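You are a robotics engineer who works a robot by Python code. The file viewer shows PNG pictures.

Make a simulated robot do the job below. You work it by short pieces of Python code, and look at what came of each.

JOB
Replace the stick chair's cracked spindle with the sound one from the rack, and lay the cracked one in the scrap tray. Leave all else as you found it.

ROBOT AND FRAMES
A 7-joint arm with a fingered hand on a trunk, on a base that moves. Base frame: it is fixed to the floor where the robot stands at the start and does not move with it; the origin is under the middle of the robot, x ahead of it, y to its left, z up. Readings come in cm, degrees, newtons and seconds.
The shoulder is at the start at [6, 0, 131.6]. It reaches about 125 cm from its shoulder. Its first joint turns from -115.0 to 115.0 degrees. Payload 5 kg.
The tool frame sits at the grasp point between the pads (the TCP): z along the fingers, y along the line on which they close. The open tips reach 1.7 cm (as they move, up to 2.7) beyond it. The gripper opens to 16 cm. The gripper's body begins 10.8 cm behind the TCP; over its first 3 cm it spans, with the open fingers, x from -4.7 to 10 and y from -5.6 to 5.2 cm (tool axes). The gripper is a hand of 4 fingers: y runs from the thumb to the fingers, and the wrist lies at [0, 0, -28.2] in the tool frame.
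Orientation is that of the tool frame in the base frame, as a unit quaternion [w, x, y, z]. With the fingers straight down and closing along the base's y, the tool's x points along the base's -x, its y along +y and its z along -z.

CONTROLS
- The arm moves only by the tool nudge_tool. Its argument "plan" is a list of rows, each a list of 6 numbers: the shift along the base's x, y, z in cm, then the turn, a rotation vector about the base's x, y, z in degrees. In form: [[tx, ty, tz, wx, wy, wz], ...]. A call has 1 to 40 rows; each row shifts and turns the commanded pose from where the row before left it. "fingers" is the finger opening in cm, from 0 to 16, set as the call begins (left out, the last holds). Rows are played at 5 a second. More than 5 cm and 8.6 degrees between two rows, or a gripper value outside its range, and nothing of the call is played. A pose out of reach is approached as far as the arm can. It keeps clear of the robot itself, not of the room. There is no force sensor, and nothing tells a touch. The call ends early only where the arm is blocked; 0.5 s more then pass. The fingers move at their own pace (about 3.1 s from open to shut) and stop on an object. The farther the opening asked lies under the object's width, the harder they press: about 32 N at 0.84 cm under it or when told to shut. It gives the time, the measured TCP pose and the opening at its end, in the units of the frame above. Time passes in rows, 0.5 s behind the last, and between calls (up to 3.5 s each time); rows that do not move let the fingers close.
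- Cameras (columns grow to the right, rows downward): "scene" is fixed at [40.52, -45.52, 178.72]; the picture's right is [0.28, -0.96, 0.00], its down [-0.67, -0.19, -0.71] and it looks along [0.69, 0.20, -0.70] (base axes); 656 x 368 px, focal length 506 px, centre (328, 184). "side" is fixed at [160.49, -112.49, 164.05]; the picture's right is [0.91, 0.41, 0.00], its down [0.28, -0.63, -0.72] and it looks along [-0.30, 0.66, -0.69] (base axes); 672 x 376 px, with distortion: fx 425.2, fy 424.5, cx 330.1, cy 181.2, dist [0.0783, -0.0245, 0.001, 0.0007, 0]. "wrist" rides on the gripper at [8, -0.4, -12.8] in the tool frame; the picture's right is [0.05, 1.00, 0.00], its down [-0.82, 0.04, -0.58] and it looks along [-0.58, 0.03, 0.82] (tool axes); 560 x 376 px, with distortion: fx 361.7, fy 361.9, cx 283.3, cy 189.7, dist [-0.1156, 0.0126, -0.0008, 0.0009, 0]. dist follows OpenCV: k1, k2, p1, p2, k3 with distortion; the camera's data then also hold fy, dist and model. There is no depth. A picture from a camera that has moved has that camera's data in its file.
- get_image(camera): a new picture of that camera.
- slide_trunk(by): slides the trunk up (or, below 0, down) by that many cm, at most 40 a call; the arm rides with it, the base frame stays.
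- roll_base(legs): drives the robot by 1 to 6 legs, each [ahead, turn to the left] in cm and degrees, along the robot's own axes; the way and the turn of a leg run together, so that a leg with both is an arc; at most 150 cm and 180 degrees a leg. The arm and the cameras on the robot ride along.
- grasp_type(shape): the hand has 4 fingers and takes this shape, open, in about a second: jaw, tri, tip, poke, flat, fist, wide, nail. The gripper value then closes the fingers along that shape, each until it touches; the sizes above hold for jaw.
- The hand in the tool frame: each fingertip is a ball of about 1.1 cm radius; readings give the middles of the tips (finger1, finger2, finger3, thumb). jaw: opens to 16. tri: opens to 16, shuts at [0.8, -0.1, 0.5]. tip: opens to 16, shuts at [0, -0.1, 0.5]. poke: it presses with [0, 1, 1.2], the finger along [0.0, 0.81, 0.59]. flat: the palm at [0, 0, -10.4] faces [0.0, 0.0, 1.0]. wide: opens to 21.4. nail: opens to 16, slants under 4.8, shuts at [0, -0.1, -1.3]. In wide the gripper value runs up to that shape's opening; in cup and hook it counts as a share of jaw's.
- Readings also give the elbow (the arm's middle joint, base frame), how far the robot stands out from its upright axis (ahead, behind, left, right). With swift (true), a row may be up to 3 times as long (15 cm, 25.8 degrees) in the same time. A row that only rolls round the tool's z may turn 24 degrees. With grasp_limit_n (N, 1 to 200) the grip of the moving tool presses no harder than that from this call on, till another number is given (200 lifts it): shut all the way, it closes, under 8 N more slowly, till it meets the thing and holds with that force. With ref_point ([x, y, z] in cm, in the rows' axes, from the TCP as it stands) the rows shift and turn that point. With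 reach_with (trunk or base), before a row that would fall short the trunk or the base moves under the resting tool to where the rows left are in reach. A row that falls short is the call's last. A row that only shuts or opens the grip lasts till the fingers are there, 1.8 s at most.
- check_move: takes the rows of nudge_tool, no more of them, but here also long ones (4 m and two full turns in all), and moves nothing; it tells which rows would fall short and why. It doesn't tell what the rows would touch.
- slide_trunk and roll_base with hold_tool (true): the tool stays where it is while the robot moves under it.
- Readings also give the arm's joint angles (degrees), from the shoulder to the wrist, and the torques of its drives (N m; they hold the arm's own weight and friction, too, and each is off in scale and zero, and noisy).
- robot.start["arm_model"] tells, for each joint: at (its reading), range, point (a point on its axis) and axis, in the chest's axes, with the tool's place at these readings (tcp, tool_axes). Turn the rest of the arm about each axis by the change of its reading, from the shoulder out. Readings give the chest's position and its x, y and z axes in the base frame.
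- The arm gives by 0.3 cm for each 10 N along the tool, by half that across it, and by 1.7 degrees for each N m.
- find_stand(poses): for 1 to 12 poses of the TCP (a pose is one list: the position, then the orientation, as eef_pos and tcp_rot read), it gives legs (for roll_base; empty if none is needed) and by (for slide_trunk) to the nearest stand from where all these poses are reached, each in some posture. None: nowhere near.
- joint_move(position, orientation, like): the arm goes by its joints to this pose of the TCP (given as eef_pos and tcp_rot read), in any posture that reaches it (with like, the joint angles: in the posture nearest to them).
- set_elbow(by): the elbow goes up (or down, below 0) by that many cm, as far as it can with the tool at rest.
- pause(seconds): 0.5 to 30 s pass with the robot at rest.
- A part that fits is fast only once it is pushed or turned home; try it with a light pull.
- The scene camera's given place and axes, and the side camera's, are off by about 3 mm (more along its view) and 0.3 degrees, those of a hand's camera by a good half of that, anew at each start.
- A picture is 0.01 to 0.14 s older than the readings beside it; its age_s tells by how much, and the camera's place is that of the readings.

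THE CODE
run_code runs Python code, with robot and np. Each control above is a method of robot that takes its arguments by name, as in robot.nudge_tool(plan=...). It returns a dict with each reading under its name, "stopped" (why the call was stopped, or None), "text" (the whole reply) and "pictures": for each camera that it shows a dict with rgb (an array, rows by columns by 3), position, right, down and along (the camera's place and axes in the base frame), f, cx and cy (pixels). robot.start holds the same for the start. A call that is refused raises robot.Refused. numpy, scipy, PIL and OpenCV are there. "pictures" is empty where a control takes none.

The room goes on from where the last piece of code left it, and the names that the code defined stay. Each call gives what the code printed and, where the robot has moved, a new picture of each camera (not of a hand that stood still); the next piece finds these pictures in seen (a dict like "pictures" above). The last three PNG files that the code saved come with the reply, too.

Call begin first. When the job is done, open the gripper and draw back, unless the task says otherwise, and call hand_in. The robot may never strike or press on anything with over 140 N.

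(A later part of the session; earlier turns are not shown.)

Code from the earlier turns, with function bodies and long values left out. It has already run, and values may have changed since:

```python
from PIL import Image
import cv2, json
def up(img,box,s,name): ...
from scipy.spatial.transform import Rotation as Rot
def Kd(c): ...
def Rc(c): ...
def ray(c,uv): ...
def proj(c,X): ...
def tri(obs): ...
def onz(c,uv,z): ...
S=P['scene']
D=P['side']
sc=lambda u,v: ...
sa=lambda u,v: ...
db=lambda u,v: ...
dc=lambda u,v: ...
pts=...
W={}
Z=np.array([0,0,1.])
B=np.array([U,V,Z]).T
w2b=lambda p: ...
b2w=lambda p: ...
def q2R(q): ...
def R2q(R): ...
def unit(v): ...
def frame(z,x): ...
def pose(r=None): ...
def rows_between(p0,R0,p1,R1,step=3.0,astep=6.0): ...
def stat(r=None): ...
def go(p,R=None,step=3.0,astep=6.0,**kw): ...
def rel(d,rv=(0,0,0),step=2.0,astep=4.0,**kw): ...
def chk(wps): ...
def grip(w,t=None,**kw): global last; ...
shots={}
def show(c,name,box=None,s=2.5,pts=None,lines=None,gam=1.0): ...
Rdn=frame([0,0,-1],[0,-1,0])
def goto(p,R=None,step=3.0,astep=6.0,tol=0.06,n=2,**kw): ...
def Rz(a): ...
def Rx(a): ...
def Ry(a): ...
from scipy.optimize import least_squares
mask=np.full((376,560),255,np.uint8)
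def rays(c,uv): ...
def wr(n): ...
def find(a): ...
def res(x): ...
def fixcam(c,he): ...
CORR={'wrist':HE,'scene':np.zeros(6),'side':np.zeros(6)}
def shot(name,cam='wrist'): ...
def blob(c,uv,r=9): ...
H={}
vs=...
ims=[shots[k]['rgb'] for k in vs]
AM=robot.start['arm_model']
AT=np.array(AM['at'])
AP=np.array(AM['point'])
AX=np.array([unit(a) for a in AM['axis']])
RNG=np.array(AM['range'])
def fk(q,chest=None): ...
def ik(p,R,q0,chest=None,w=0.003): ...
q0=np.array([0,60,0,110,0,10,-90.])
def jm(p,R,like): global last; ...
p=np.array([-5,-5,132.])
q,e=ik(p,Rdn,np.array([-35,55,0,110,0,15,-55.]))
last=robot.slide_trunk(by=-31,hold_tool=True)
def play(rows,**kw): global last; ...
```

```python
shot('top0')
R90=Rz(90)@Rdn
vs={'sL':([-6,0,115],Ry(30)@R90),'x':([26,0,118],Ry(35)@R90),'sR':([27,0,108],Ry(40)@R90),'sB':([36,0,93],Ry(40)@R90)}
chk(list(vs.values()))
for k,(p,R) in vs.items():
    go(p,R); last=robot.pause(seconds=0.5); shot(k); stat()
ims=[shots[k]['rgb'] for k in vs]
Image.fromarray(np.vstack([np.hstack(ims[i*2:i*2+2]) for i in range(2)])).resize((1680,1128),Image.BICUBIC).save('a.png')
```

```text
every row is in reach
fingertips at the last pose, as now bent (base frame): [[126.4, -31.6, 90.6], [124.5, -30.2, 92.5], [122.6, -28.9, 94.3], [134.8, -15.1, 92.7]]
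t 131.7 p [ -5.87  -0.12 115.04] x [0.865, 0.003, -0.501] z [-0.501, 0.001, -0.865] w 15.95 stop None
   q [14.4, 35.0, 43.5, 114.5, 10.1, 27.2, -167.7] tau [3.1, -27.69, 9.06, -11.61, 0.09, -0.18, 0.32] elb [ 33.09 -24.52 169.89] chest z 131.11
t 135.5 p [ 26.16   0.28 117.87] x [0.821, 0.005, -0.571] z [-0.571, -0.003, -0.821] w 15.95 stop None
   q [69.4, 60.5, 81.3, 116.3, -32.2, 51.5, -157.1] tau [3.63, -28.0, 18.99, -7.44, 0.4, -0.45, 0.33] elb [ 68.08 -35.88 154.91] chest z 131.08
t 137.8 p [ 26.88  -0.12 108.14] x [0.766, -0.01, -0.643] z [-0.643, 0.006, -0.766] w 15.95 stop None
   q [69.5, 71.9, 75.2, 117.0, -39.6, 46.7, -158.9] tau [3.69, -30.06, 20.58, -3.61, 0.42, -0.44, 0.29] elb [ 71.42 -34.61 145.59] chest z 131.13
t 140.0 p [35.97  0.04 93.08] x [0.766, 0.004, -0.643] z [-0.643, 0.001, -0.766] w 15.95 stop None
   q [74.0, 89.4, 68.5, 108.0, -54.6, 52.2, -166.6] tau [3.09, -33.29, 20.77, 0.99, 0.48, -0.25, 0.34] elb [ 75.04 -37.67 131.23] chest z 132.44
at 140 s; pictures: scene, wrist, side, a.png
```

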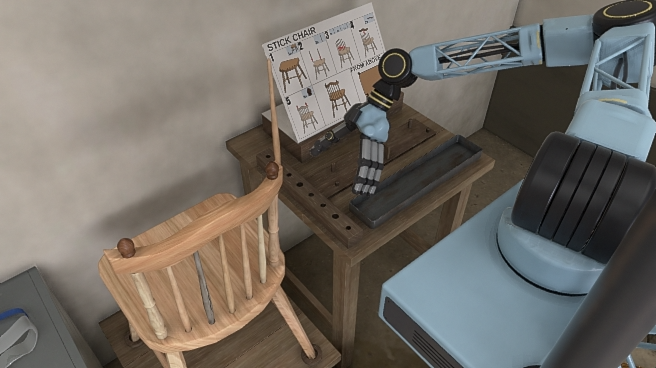

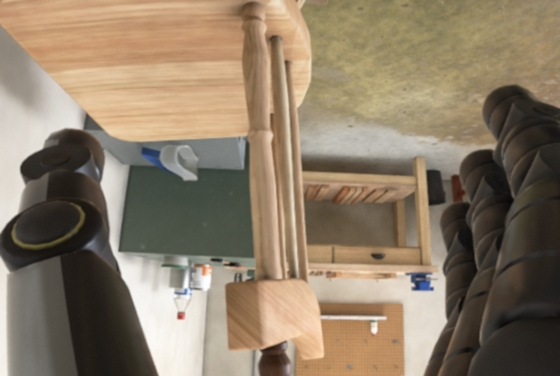

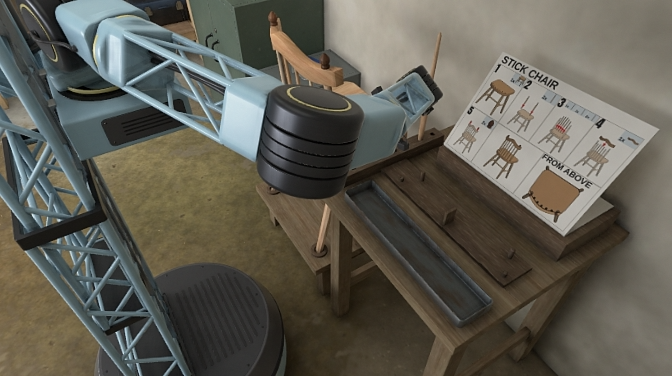

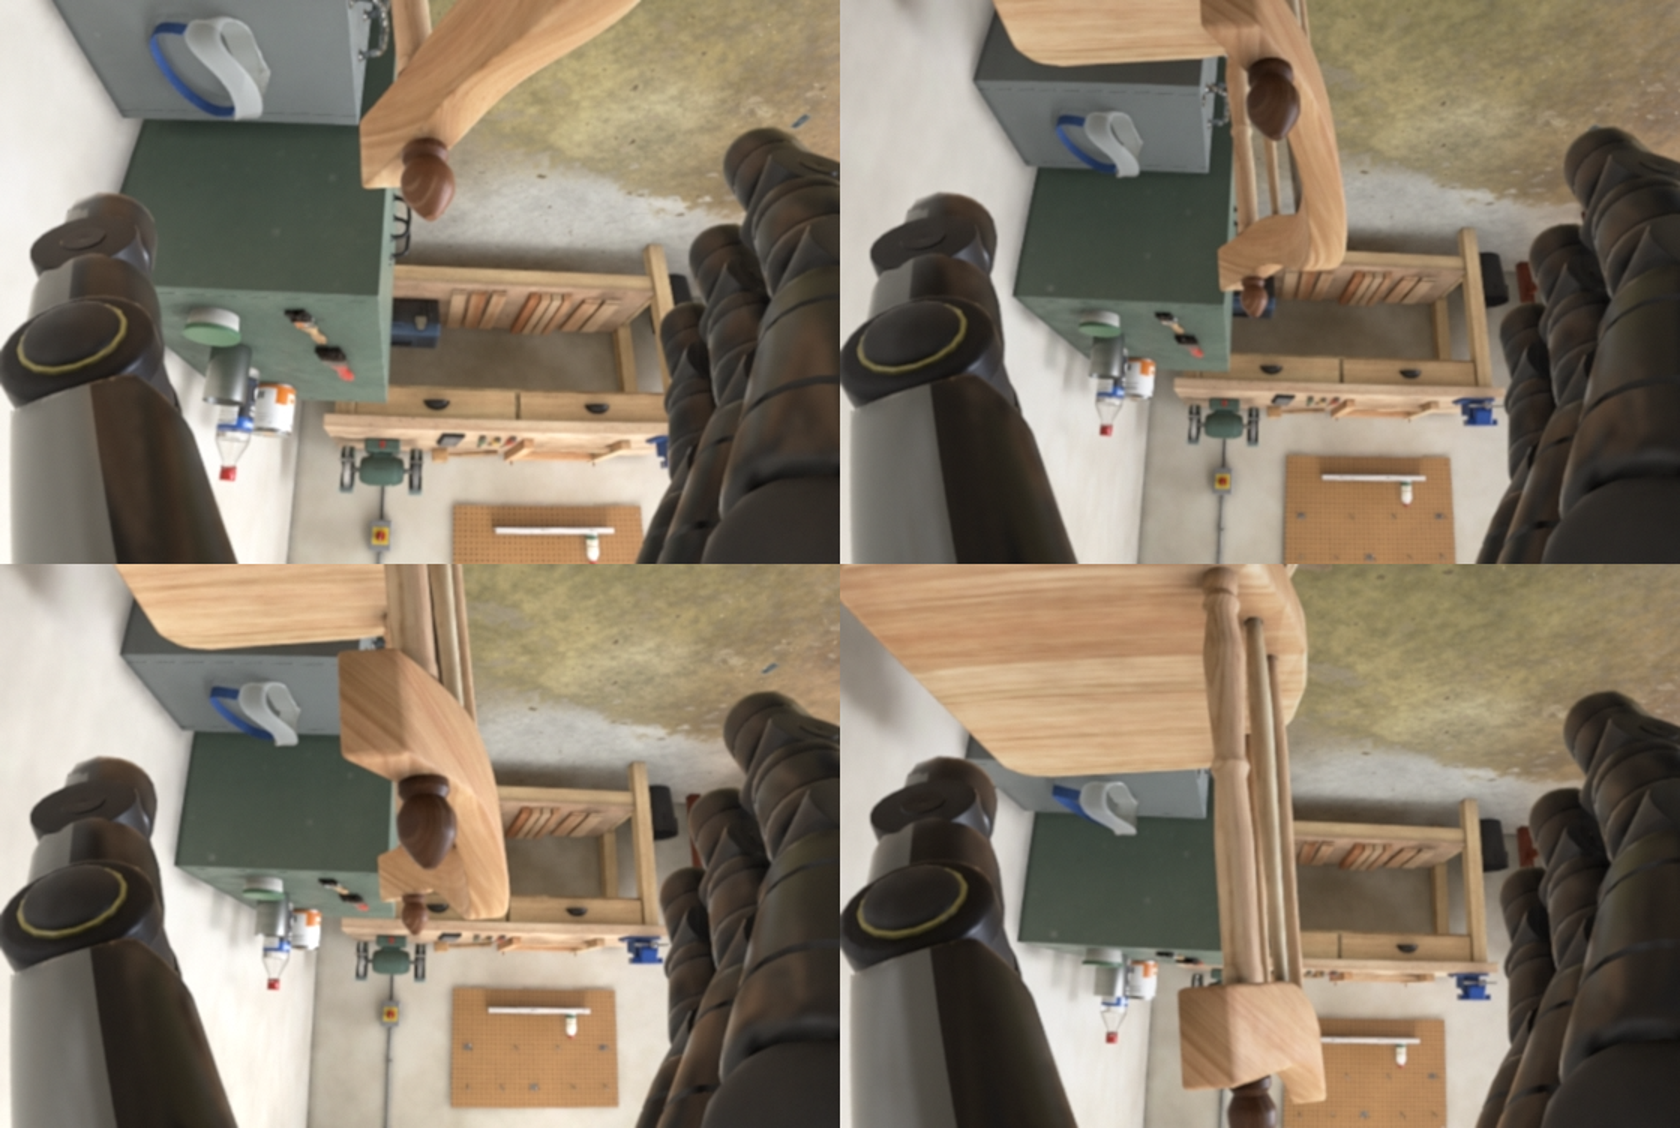

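```python
def crop(c,X,h=45,s=5,gam=0.8,pts=None,lines=None):
    uv=proj(c,w2b(X));box=(int(uv[0])-h,int(uv[1])-h,int(uv[0])+h,int(uv[1])+h)
    return show(c,'/tmp/t.png',box,s,pts,lines,gam),box
def grid(ims,n,name):
    ims=list(ims)+[np.zeros_like(ims[0])]*((-len(ims))%n)
    Image.fromarray(np.vstack([np.hstack(ims[i:i+n]) for i in range(0,len(ims),n)])).save(name)
FR=np.array([16.3,-0.4,105.0]);FL=np.array([-16.6,-0.4,105.0])
o=[crop(shots[k],FR) for k in ['fR1','fR2','x','sR']]+[crop(shots[k],FL) for k in ['fL1','fL2','sL','mid2']]
print([b for _,b in o]);grid([a for a,_ in o],4,'a.png')
show(shots['sB'],'b.png',(200,0,360,376),3.5)
```

```text
[(229, 99, 319, 189), (230, 125, 320, 215), (242, 23, 332, 113), (240, 127, 330, 217), (245, 97, 335, 187), (244, 127, 334, 217), (241, 74, 331, 164), (333, 113, 423, 203)]
at 140 s; pictures: t.png, a.png, b.png
```

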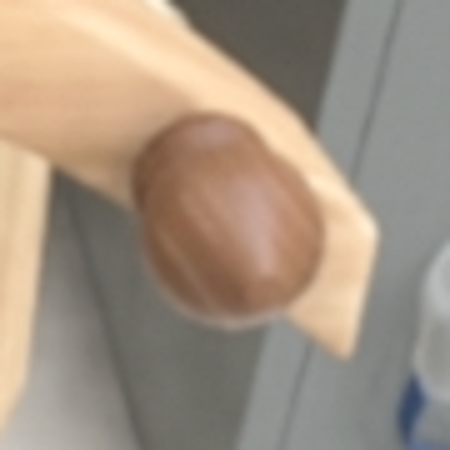

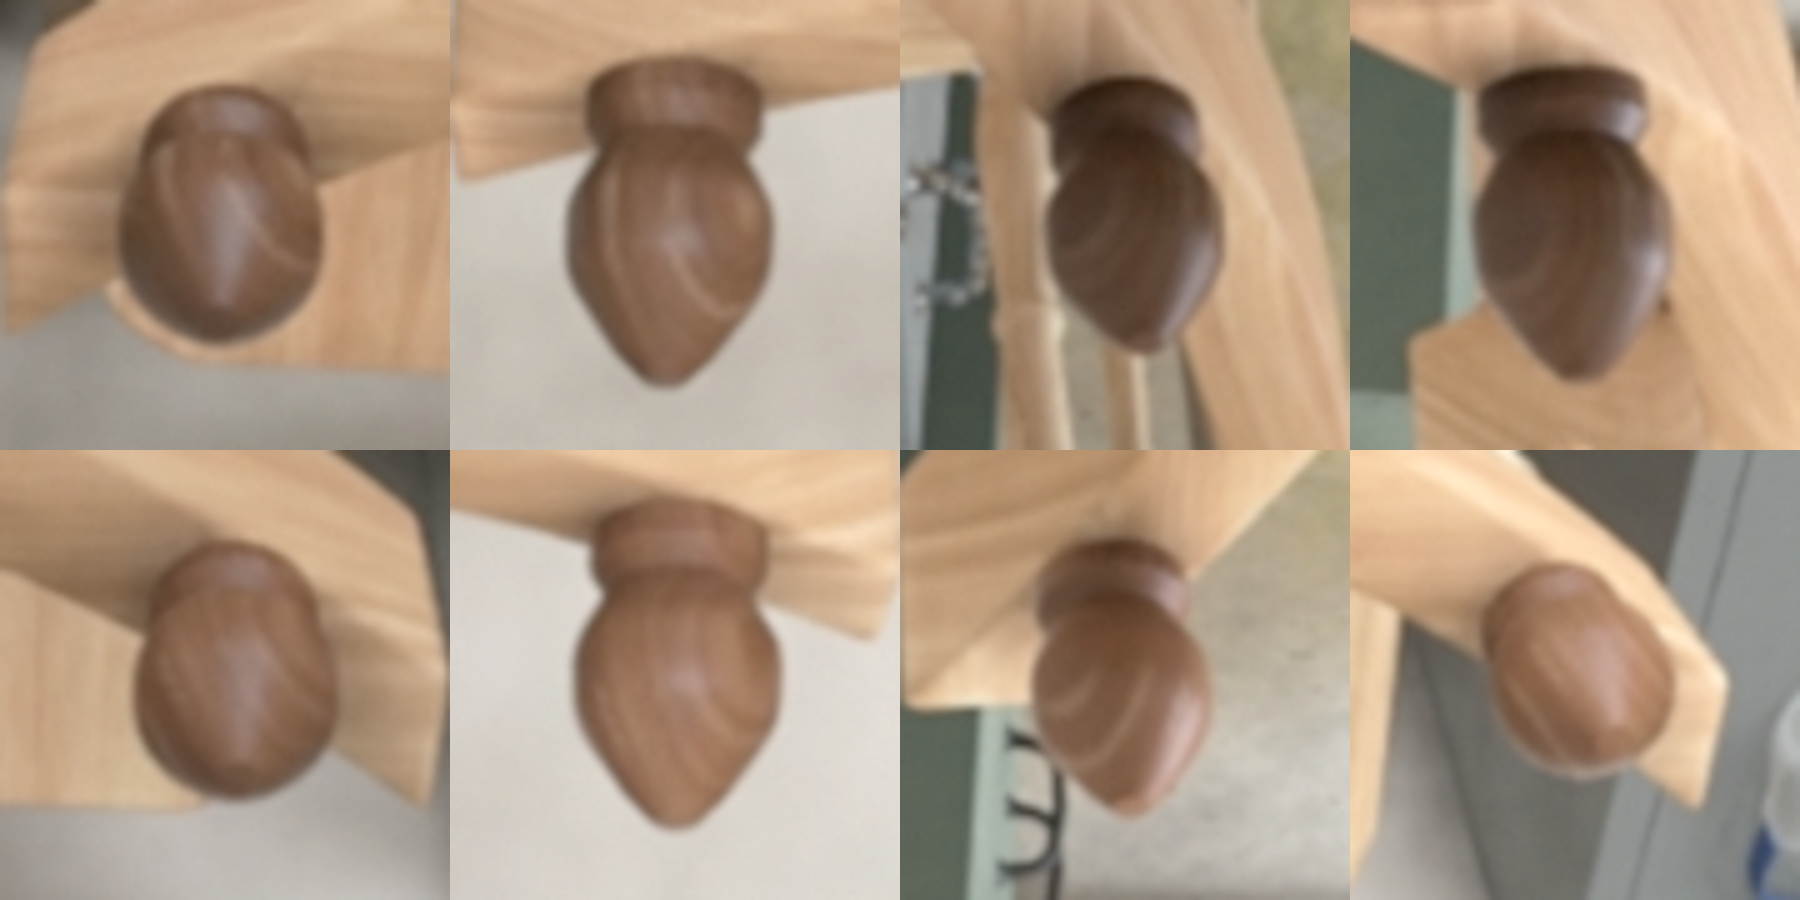

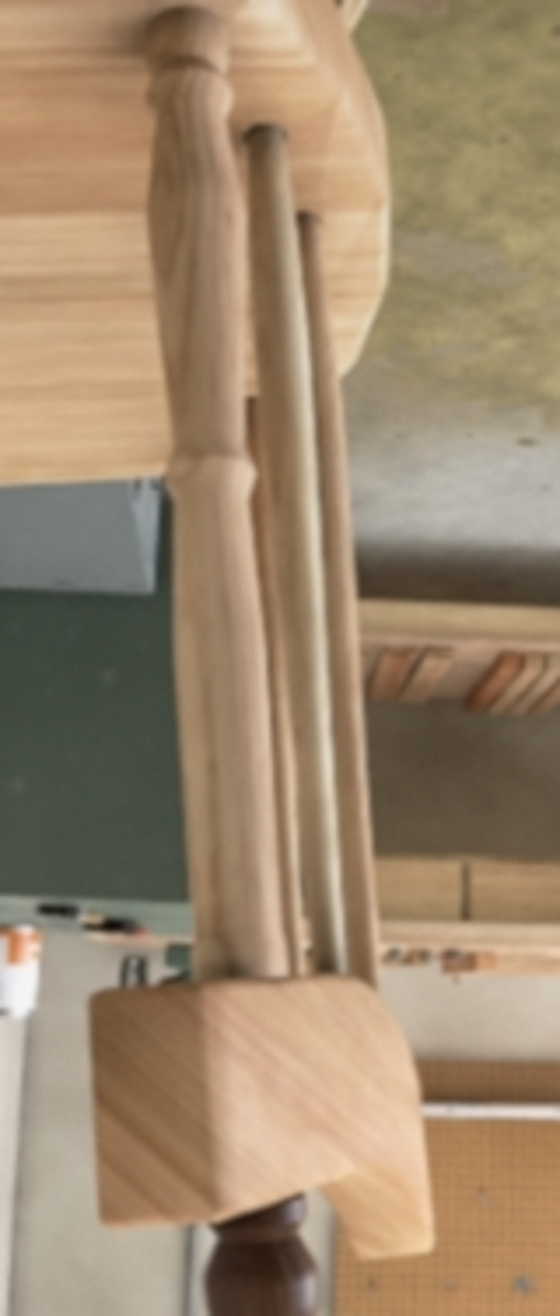

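```python
from scipy import ndimage as ni
def wproj(c,X): return np.atleast_2d(proj(c,w2b(X)))
def wtri(obs): X,e=tri(obs);return b2w(X),e
def wray(c,uv): o,v=ray(c,uv);return b2w(o),v@B
def onplane(c,uv,p0,n):
    o,v=wray(c,uv);return o+v*((np.array(p0)-o)@n)/(v@n)
bx=[b for _,b in o]
ks=['fR1','fR2','x','sR','fL1','fL2','sL','mid2']
cen=[(221,232),(220,235),(236,225),(223,230),(237,243),(228,233),(221,247),(232,233)]
ob=[(shots[k],(b[0]+p[0]/5,b[1]+p[1]/5)) for k,b,p in zip(ks,bx,cen)]
FR,e=wtri(ob[:4]);print(FR,e);FL,e=wtri(ob[4:]);print(FL,e)
c=shots['sB']
pp=[onplane(c,(200+u/3.5,v/3.5),FR,np.array([1.,0,0])) for u,v in [(190,92),(211,480),(238,960)]];print(np.array(pp)); d=FR-pp[0];print('lean',np.degrees(np.arctan2(-d[1],d[2])))
def axis(a,b=0): return unit([np.tan(np.radians(b)),-np.tan(np.radians(a)),1])
def sil(c,P0,d,hs,rs,drs):
    # silhouette points of a turned body; returns 3D points, 3D normals, valid
    o=b2w(c['position']);out=[];nn=[];ok=[]
    for sg in (1,-1):
        Cc=P0+np.outer(hs,d);w=o-Cc;wa=w@d;wp=w-np.outer(wa,d);L=np.linalg.norm(wp,axis=1);e1=wp/L[:,None];e2=np.cross(d,e1)
        cs=(rs+drs*wa)/L;k=np.abs(cs)<0.97;cs=np.clip(cs,-.97,.97)
        e=e1*cs[:,None]+sg*e2*np.sqrt(1-cs**2)[:,None]
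        n=e-np.outer(drs,d);n/=np.linalg.norm(n,axis=1)[:,None]
        out.append(Cc+e*rs[:,None]);nn.append(n);ok.append(k)
    return np.vstack(out),np.vstack(nn),np.r_[ok[0],ok[1]]
def edges(c,X,n3,rng=3.0):
    uv=wproj(c,X);n=wproj(c,X+0.02*n3)-uv;n/=np.linalg.norm(n,axis=1)[:,None]
    ts=np.arange(-rng-1,rng+1.01,0.25);pp=uv[:,None]+n[:,None]*ts[None,:,None]
    img=c['rgb'].astype(float)
    pr=np.stack([ni.map_coordinates(img[...,k],[pp[...,1]-.5,pp[...,0]-.5],order=3,mode='nearest') for k in range(3)],-1)
    g=np.linalg.norm(pr[:,8:]-pr[:,:-8],axis=2);tt=ts[4:-4];i=g.argmax(1)
    ok=(i>0)&(i<len(tt)-1)&(g.max(1)>10)&(uv[:,0]>4)&(uv[:,1]>4)&(uv[:,0]<img.shape[1]-4)&(uv[:,1]<img.shape[0]-4)
    i=np.clip(i,1,len(tt)-2);a,b,cc=[g[np.arange(len(g)),i+k] for k in (-1,0,1)]
    t=tt[i]+0.25*np.clip(0.5*(a-cc)/(a-2*b+cc-1e-9),-1,1)
    return uv+n*t[:,None],n,ok
def fitmodel(model,x0,rngs=(4,2.5,1.5,1.5),prior=None):
    # model(x)-> list of (cam,X,n3,ok)
    x=np.array(x0,float)
    for rg in rngs:
        E=[]
        for c,X,n3,ok in model(x):
            e,n,k=edges(c,X,n3,rg);E.append((e,n,k&ok))
        def f(x):
            r=[(((wproj(c,X)-e)*n).sum(1))[k]/0.3 for (c,X,n3,ok),(e,n,k) in zip(model(x),E)]
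            if prior is not None: r.append((x-x0)/np.array(prior))
            return np.concatenate(r)
        s=least_squares(f,x,loss='cauchy',diff_step=None);x=s.x
    sd=np.sqrt(np.diag(np.linalg.pinv(s.jac.T@s.jac)))
    return x,sd,np.median(np.abs(s.fun))*0.3,len(s.fun)
def prof(kh,kr,hs):
    kh=np.array(kh);kr=np.array(kr);return np.interp(hs,kh,kr),(np.interp(hs+.02,kh,kr)-np.interp(hs-.02,kh,kr))/.04
KH=np.array([-2.5,-1.9,-1.45,-1.0,-0.5,0,0.5,1.0,1.5,2.0,2.3]);KR0=np.array([1.3,1.3,0.95,1.15,1.4,1.5,1.38,1.15,0.85,0.5,0.25])
HS=np.r_[np.arange(-2.35,-1.85,0.1),np.arange(-0.9,2.25,0.1)]
def model(x):
    r,dr=prof(KH,x[8:],HS);out=[]
    for i,k in enumerate(ks):
        out.append((shots[k],*sil(shots[k],x[:3] if i<4 else x[3:6],axis(x[6],x[7]),HS,r,dr)))
    return out
x0=np.r_[FR,FL,6,0,KR0]
x,sd,md,n=fitmodel(model,x0,prior=[1,1,.03,1,1,1,3,3]+[.3]*11);print(x,'\n',sd,md,n)
FR,FL,KR=x[:3],x[3:6],x[8:]
grid([crop(c,X.mean(0),pts=X[ok])[0] for c,X,_,ok in model(x)],4,'a.png')
```

```text
[ 16.4   -0.41 105.1 ] [0.06 0.05 0.12 0.07]
[-16.7   -0.33 105.15] [0.05 0.13 0.11 0.03]
[[16.4   3.23 70.05]
 [16.4   1.84 83.56]
 [16.4   0.49 97.04]]
lean 5.9256706004755735
[ 16.39  -0.36 105.15 -16.72  -0.34 105.22   5.94  -0.16   1.23   1.28   0.95   1.15   1.42   1.46   1.42   1.19   0.83   0.43   0.06] 
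 [0.   0.01 0.03 0.   0.01 0.03 0.21 0.19 0.02 0.01 0.3  0.02 0.01 0.01 0.01 0.02 0.03 0.03 0.05] 0.23669552411965247 426
at 140 s; pictures: t.png, a.png
```

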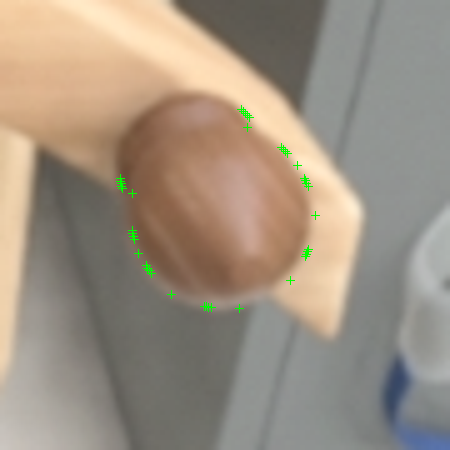

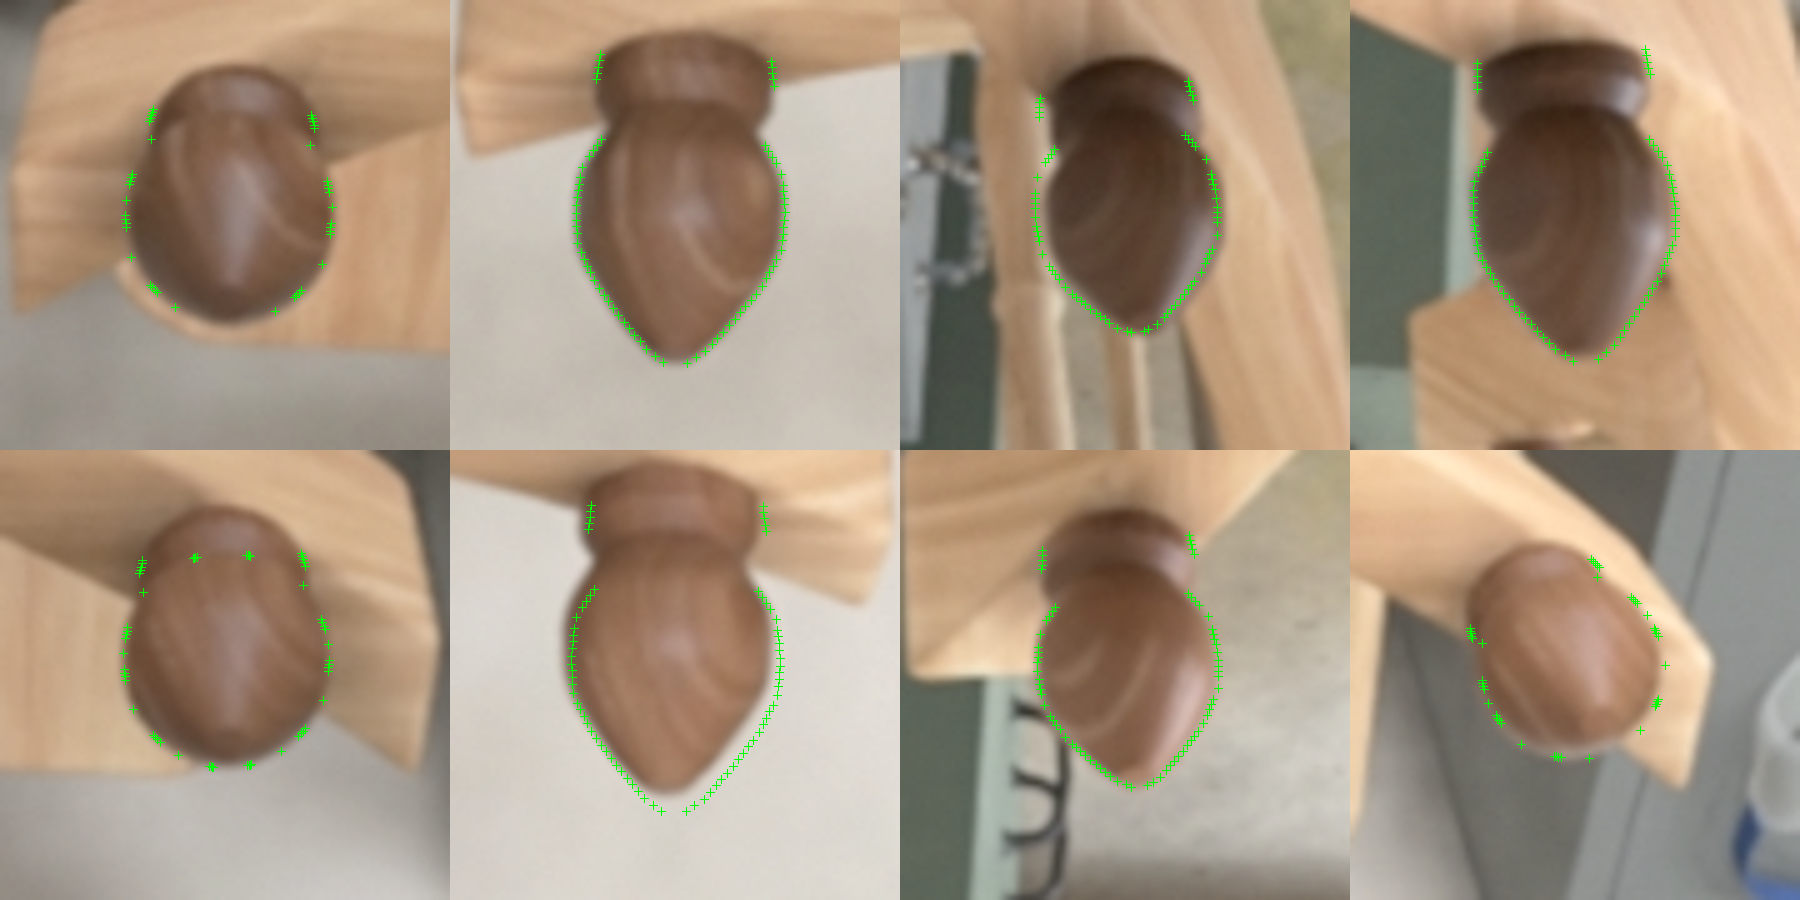

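```python
def crop(c,X,h=45,s=5,gam=0.8,pts=None,lines=None,auto=False):
    uv=proj(c,w2b(X));box=(int(uv[0])-h,int(uv[1])-h,int(uv[0])+h,int(uv[1])+h)
    im=Image.fromarray(c['rgb']).crop(box); a=np.array(im).astype(float)
    if auto: lo,hi=np.percentile(a,0.3),np.percentile(a,99.7);a=np.clip((a-lo)/(hi-lo),0,1)*255
    a=(255*(a/255)**gam).astype(np.uint8)
    im=np.array(Image.fromarray(a).resize((int(2*h*s),int(2*h*s)),Image.BICUBIC))
    if pts is not None:
        for uv in wproj(c,pts): cv2.drawMarker(im,(int(round((uv[0]-box[0])*s)),int(round((uv[1]-box[1])*s))),(0,255,0),cv2.MARKER_CROSS,5,1)
    for L in (lines or []):
        cv2.polylines(im,[np.round((wproj(c,L)-box[:2])*s*16).astype(np.int32)],False,(0,255,255),1,cv2.LINE_AA,4)
    return im,box
def circ(P0,d,r,n=40):
    d=unit(d);a=unit(np.cross(d,[0,1,0.01]));b=np.cross(d,a);t=np.linspace(0,2*np.pi,n);return np.array(P0)+r*(np.outer(np.cos(t),a)+np.outer(np.sin(t),b))
def vis(n,X):
    uv=wproj(shots[n],X)[0];return 15<uv[0]<545 and 15<uv[1]<361 and mask[int(uv[1]),int(uv[0])]>0
pinL=np.array([43.9,9.8,76.15]);pinR=np.array([82.75,9.8,76.15]);pegL=np.array([46.8,14.95,78.2]);pegR=np.array([79.8,14.95,78.2])
def panel(X,ns,h=16,s=9):
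    return [crop(shots[n],X-[0,0,.8],h,s,auto=True,lines=[circ(X,Z,0.5)])[0] for n in ns]
nsL=['pegL1','cal3','cal9','cal11','cal12','cal13'];nsR=['pegR1','cal0','cal1','cal5','cal7','cal10']
grid(panel(pinL,nsL)+panel(pinR,nsR)+panel(pegL,nsL,24,6)+panel(pegR,nsR,24,6),6,'a.png')
```

```text
at 140 s; pictures: a.png
```

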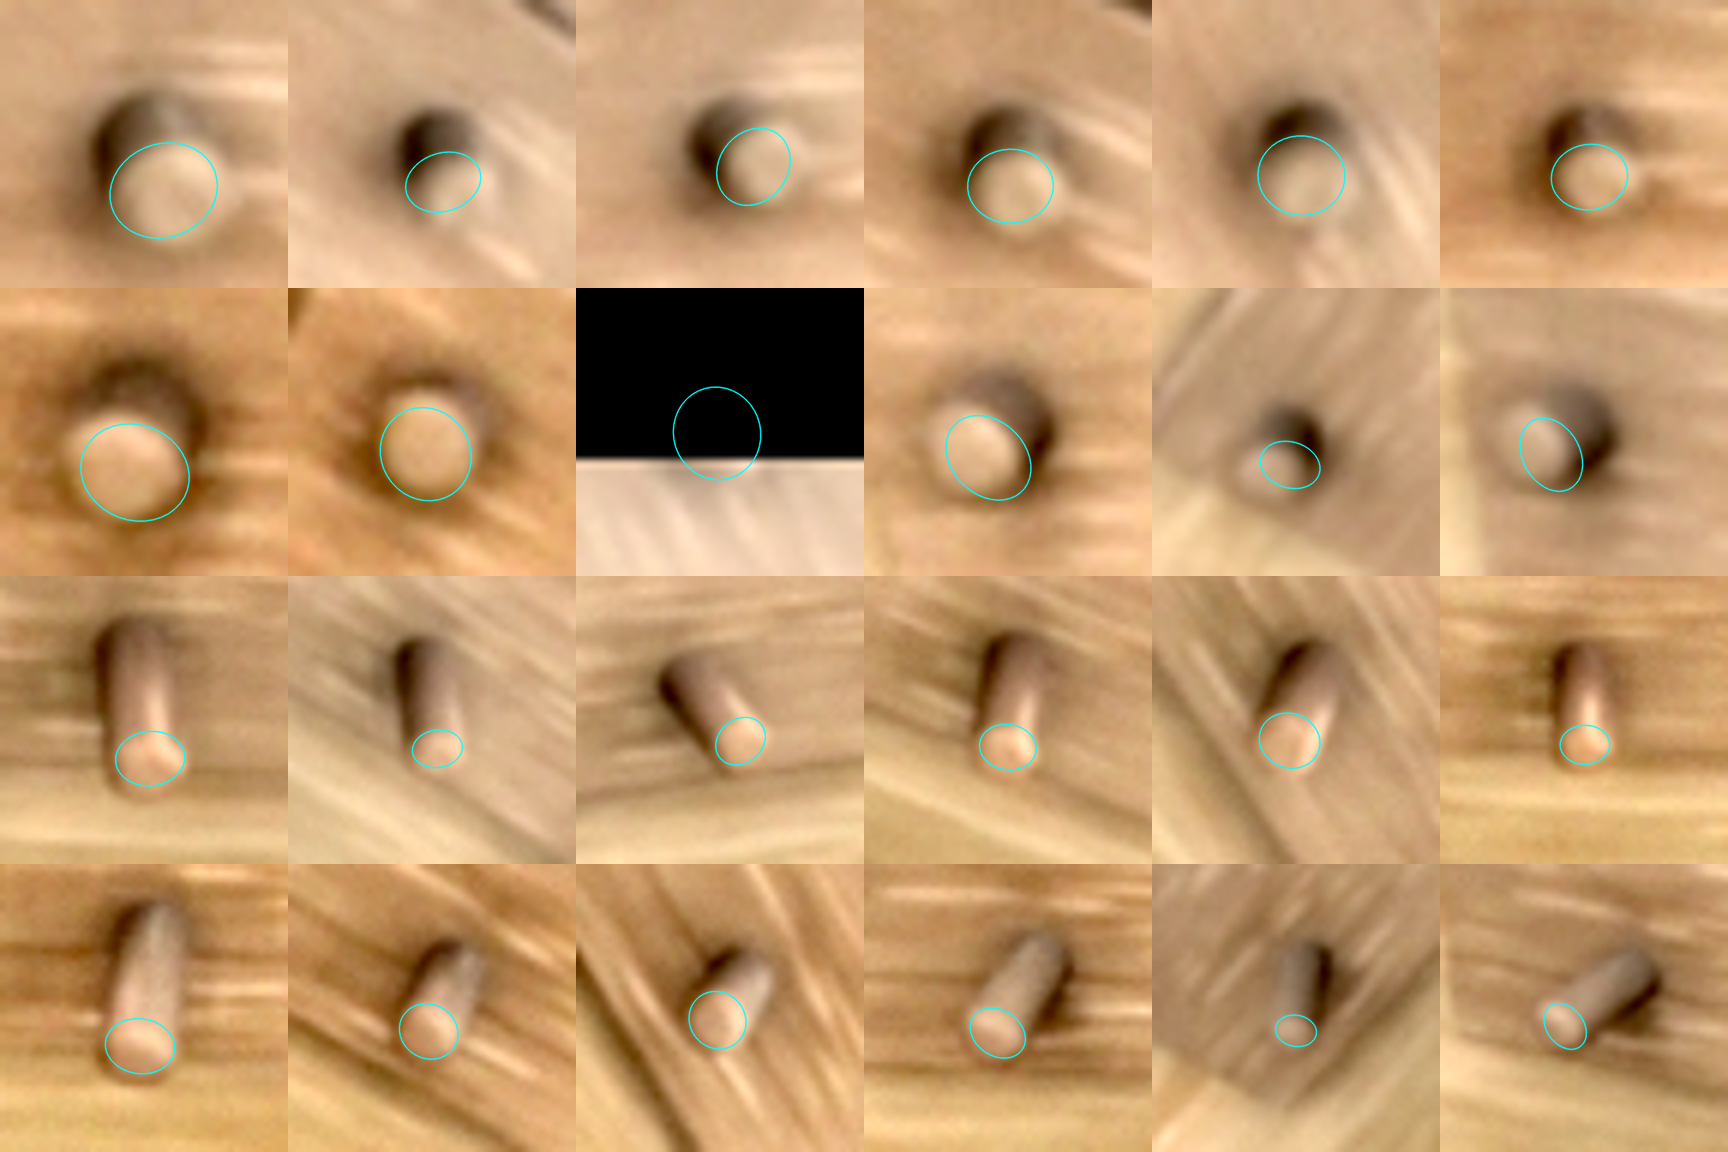

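```python
def pick(X,ns,pp,h,s,row):
    ob=[]
    for i,(n,p) in enumerate(zip(ns,pp)):
        if p is None: continue
        _,b=crop(shots[n],X-[0,0,.8],h,s);ob.append((shots[n],(b[0]+(p[0]-288*i)/s,b[1]+(p[1]-288*row)/s)))
    return wtri(ob)
a=pick(pinL,nsL,[(170,190),(452,188),(761,168),(1015,191),(1307,185),(1593,180)],16,9,0);print(a)
b=pick(pinR,nsR,[(127,464),(423,440),None,(981,450),(1279,464),(1541,448)],16,9,1);print(b)
c_=pick(pegL,nsL,[(150,761),(438,750),(742,742),(1008,750),(1289,743),(1585,745)],24,6,2);print(c_)
d=pick(pegR,nsR,[(140,1048),(429,1031),(717,1021),(997,1034),(1296,1032),(1564,1026)],24,6,3);print(d)
pinL,pinR,pegL,pegR=a[0],b[0],c_[0],d[0]
def panel(X,ns,h=16,s=9):
    return [crop(shots[n],X-[0,0,.8],h,s,auto=True,lines=[circ(X,Z,0.52),circ([X[0],X[1],75.0],Z,0.52)])[0] for n in ns]
grid(panel(pinL,nsL)+panel(pinR,nsR)+panel(pegL,nsL,24,6)+panel(pegR,nsR,24,6),6,'a.png')
```

```text
(array([43.86,  9.74, 76.33]), array([0.04, 0.02, 0.03, 0.01, 0.03, 0.  ]))
(array([82.81,  9.67, 76.22]), array([0.01, 0.03, 0.03, 0.04, 0.04]))
(array([46.79, 14.95, 78.26]), array([0.01, 0.01, 0.  , 0.02, 0.01, 0.02]))
(array([79.79, 14.95, 78.24]), array([0.01, 0.02, 0.  , 0.  , 0.02, 0.01]))
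at 140 s; pictures: a.png
```

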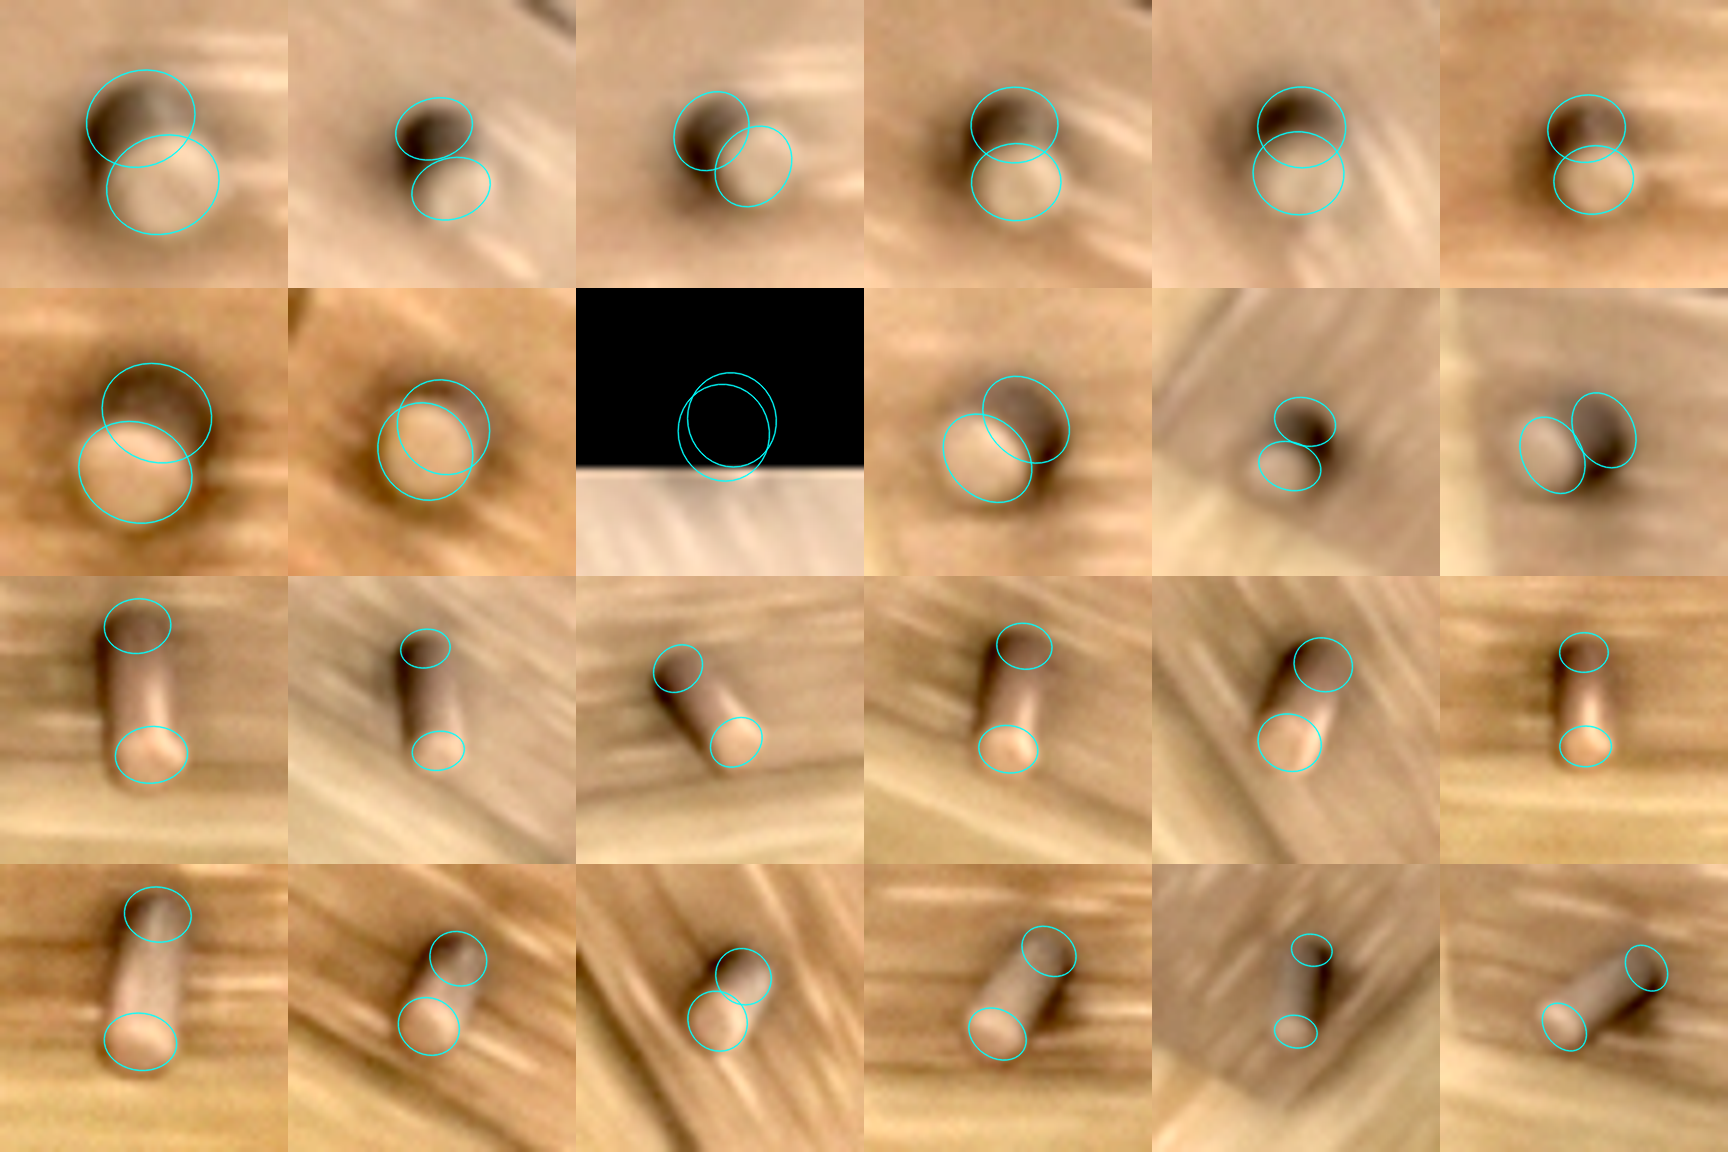

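```python
pinL=np.array([43.82,9.72,76.25]);pinR=np.array([82.80,9.70,76.25])
KN={k:H[k] for k in H};KN.update(pegL_top=w2b(pegL),pegR_top=w2b(pegR),pinL_top=w2b(pinL),pinR_top=w2b(pinR))
A6=axis(6)
def finfit(c,P0,d,prior=(1,1,1,5,5)):
    r,dr=prof(KH,KR,HS)
    a=np.degrees(np.arctan2(-d[1],d[2]));b=np.degrees(np.arctan2(d[0],d[2]))
    cs=c if isinstance(c,list) else [c]
    m=lambda x:[(c,*sil(c,x[:3],axis(x[3],x[4]),HS,r,dr)) for c in cs]
    return fitmodel(m,np.r_[P0,a,b],prior=prior),m
for j,(nm,cam) in enumerate([('scene',S),('side',D)]):
    X=[KN[k] for k in KN];uv=[pts[k][j] for k in KN]
    for Fp,k in [(FL,'finL'),(FR,'finR')]:
        (x,sd,md,n),_=finfit(cam,b2w(W[k])-[0,0,.2],A6,prior=(.5,.5,.5,.1,.1));X+= [w2b(Fp)]*2;uv+=[wproj(cam,x[:3])[0]]*2
    f=lambda he:np.r_[((proj(fixcam(cam,he),X)-uv)/0.3).ravel(),he/[.3,.3,.6,.3,.3,.3]]
    s=least_squares(f,np.zeros(6));CORR[nm]=s.x;print(nm,s.x,np.abs(s.fun[:-6]).max()*.3,s.fun[:-6].std()*.3)
S0=fixcam(S,CORR['scene']);D0=fixcam(D,CORR['side'])
for k,(a,b) in pts.items(): print(k,*wtri([(S0,a),(D0,b)]))
go([38,-4,118],Ry(20)@R90);go([30,-4,120],Rz(30)@Rdn);go([20,-2,118],Rz(-30)@Rdn);stat()
Rf=Rx(6)@Rz(-90)@Rdn
go(FR+A6*9,Rf);stat()
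last=robot.grasp_type(shape='tip');grip(6,1.5);stat()
```

```text
scene [ 0.05 -0.28 -0.61  0.28 -0.05  0.24] 0.3613066521489828 0.14756599547630658
side [ 0.01  0.22 -0.03 -0.07  0.18 -0.01] 0.26484773694591013 0.12963731857974517
finL [-16.71  -0.4  105.51] [0.07 0.07]
finR [ 16.29  -0.33 105.3 ] [0.09 0.09]
sp2b [-5.79 -0.86 67.16] [0.03 0.03]
sp3b [-0.23 -1.52 67.04] [0.16 0.16]
sp4b [ 5.21 -0.97 67.18] [0.12 0.12]
sp5b [10.76  0.74 67.18] [0.08 0.08]
postRb [16.07  3.58 67.39] [0.11 0.11]
h1 [33.81 -6.56 78.26] [0. 0.]
h2 [33.82 -1.32 78.22] [0.03 0.03]
h3 [33.8   3.9  78.26] [0. 0.]
h4 [33.82  9.07 78.24] [0.04 0.04]
h5 [33.81 14.27 78.28] [0.02 0.02]
h6 [33.82 19.54 78.2 ] [0. 0.]
h8 [33.82 29.86 78.27] [0.04 0.04]
newtop [ 33.92  24.7  113.89] [0.1 0.1]
pegL_top [46.77 14.95 78.28] [0. 0.]
pegL_bot [46.88 15.12 75.25] [0.01 0.01]
pegR_top [79.81 14.94 78.3 ] [0.01 0.01]
pegR_bot [79.98 15.01 75.27] [0.05 0.05]
pinL_top [43.89  9.78 76.19] [0.01 0.01]
pinR_top [82.78  9.75 76.14] [0.04 0.04]
blk_ft [63.24  8.31 79.78] [0.19 0.19]
blk_fb [63.52  8.39 75.39] [0.05 0.05]
tray_c1 [40.97 -8.65 77.75] [0.14 0.14]
tray_c2 [40.91  0.67 77.44] [0.07 0.07]
tray_c3 [86.65  0.67 77.49] [0.03 0.03]
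tray_c4 [86.61 -8.97 77.8 ] [0.06 0.06]
tab_c [ 30.02 -12.21  73.77] [0.05 0.05]
boardc [84.56  7.7  74.97] [0.01 0.01]
t 147.5 p [ 19.91  -2.   118.08] x [-0.498, -0.867, 0.004] z [-0.003, -0.003, -1.0] w 15.95 stop None
   q [34.5, 26.4, 52.5, 119.5, -28.5, 47.4, -25.2] tau [3.42, -21.98, 7.5, -12.5, -0.38, 0.06, 0.19] elb [ 39.46 -33.22 174.71] chest z 131.06
t 150.4 p [ 16.41  -1.45 113.99] x [-1.0, 0.002, -0.002] z [0.003, 0.101, -0.995] w 15.95 stop None
   q [14.5, 23.2, 32.5, 122.9, -25.4, 34.1, 35.9] tau [3.13, -23.61, 4.2, -12.09, -0.52, -0.17, 0.22] elb [ 31.76 -32.59 175.61] chest z 131.02
t 155.7 p [ 16.41  -1.46 113.99] x [-1.0, -0.002, -0.005] z [0.004, 0.102, -0.995] w 5.93 stop None
   q [14.5, 23.2, 32.5, 122.9, -25.4, 34.2, 35.9] tau [3.51, -24.22, 4.48, -11.89, -0.4, -0.25, 0.31] elb [ 31.76 -32.59 175.61] chest z 131.02
at 156 s; pictures: scene, wrist, side
```

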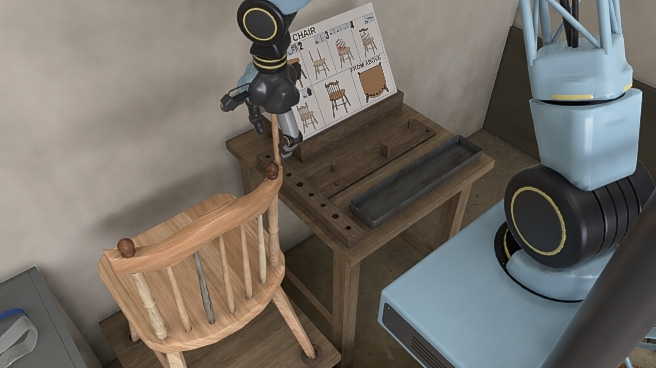

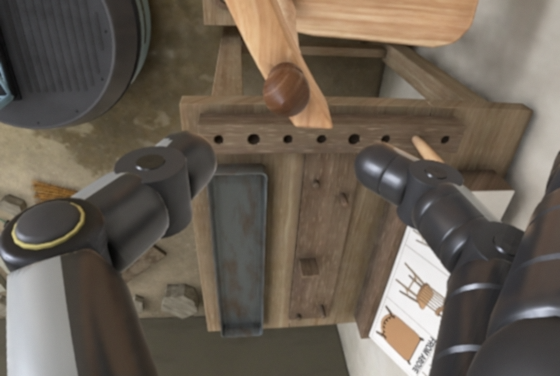

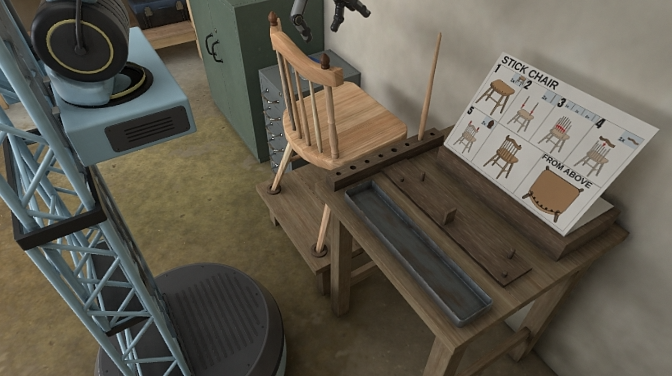

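```python
CMD=[pose()[0],pose()[1]];LOG=[]
_play=play
def rvd(Ra,Rb): return Rot.from_matrix(Ra@Rb.T).as_rotvec(degrees=True)
def play(rows,**kw):
    try: _play(rows,**kw)
    except RuntimeError:
        CMD[:]=pose();raise
    for r_ in rows:
        CMD[0]=CMD[0]+np.array(r_[:3])@B;CMD[1]=Rot.from_rotvec(np.array(r_[3:])@B,degrees=True).as_matrix()@CMD[1]
    p,R=pose();LOG.append(np.r_[p-CMD[0],rvd(R,CMD[1])]);return last
def go(p,R=None,step=3.0,astep=6.0,**kw):
    if R is None: R=CMD[1]
    return play(rows_between(CMD[0],CMD[1],p,R,step,astep),**kw)
def dev(tag=''):
    p,R=pose();print(tag,'p',p,'dev',p-CMD[0],'rot',rvd(R,CMD[1]),'w',last['width'],'tau',last['joint torques'])
def intool(c,X): p,R=c['pose'];return (np.array(X)-p)@R
def ballsil(c,P0,r,n=60):
    o=b2w(c['position']);w=o-P0;L=np.linalg.norm(w);w/=L;a=unit(np.cross(w,[.3,.2,1]));b=np.cross(w,a);t=np.linspace(0,2*np.pi,n);cs=r/L
    nn=cs*w+np.sqrt(1-cs*cs)*(np.outer(np.cos(t),a)+np.outer(np.sin(t),b));return P0+r*nn,nn
def tipl(c):
    p,R=c['pose'];return [ballsil(c,p+R@np.array(t),1.1)[0] for t in c['tips']]
for h in [9,7,5.5,4]:
    go(FR+A6*h+Rf[:,1]*0.1,Rf);dev()
    c=shot('t');(x,sd,md,n),m=finfit(c,FR,A6,prior=(.3,.3,.3,.1,.1));print('  fin',x,sd,md,n,intool(c,x[:3]),intool(c,FR))
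X,_,ok=m(np.r_[FR,6,0])[0][1:]
show(c,'a.png',(130,40,430,260),5,pts=X[ok],lines=tipl(c))
```

```text
p [ 16.47  -1.09 114.15] dev [0.08 0.12 0.04] rot [0.1  0.06 0.11] w 5.93 tau [3.59, -23.43, 4.52, -11.69, -0.37, -0.42, 0.23]
  fin [ 16.27  -0.43 105.11   6.02   0.01] [0.03 0.01 0.1  0.1  0.1 ] 0.06492544413370889 34 [ 0.19 -0.31  9.06] [ 0.07 -0.24  9.03]
 p [ 16.45  -0.89 112.1 ] dev [ 0.06  0.1  -0.02] rot [0.06 0.17 0.12] w 5.93 tau [3.43, -25.43, 4.62, -11.51, -0.46, -0.4, 0.3]
  fin [ 16.28  -0.38 105.39   6.05   0.02] [0.02 0.01 0.05 0.13 0.11] 0.11790267880682621 40 [ 0.15 -0.2   6.73] [ 0.04 -0.21  6.97]
 p [ 16.5   -0.76 110.81] dev [0.11 0.08 0.18] rot [0.06 0.17 0.12] w 5.93 tau [3.12, -25.33, 4.2, -10.81, -0.5, -0.41, 0.31]
  fin [ 16.28  -0.6  105.4    6.04  -0.  ] [0.02 0.01 0.05 0.11 0.1 ] 0.17732106677851311 44 [ 0.2  -0.41  5.39] [ 0.1  -0.2   5.67]
 p [ 16.52  -0.59 109.29] dev [0.13 0.09 0.15] rot [0.1  0.06 0.11] w 5.93 tau [3.05, -25.56, 4.13, -10.43, -0.49, -0.35, 0.33]
  fin [ 16.33  -0.59 105.41   6.    -0.01] [0.02 0.01 0.05 0.1  0.1 ] 0.18647341883093782 40 [ 0.19 -0.41  3.86] [ 0.13 -0.21  4.14]
at 158 s; pictures: scene, wrist, side, a.png
```

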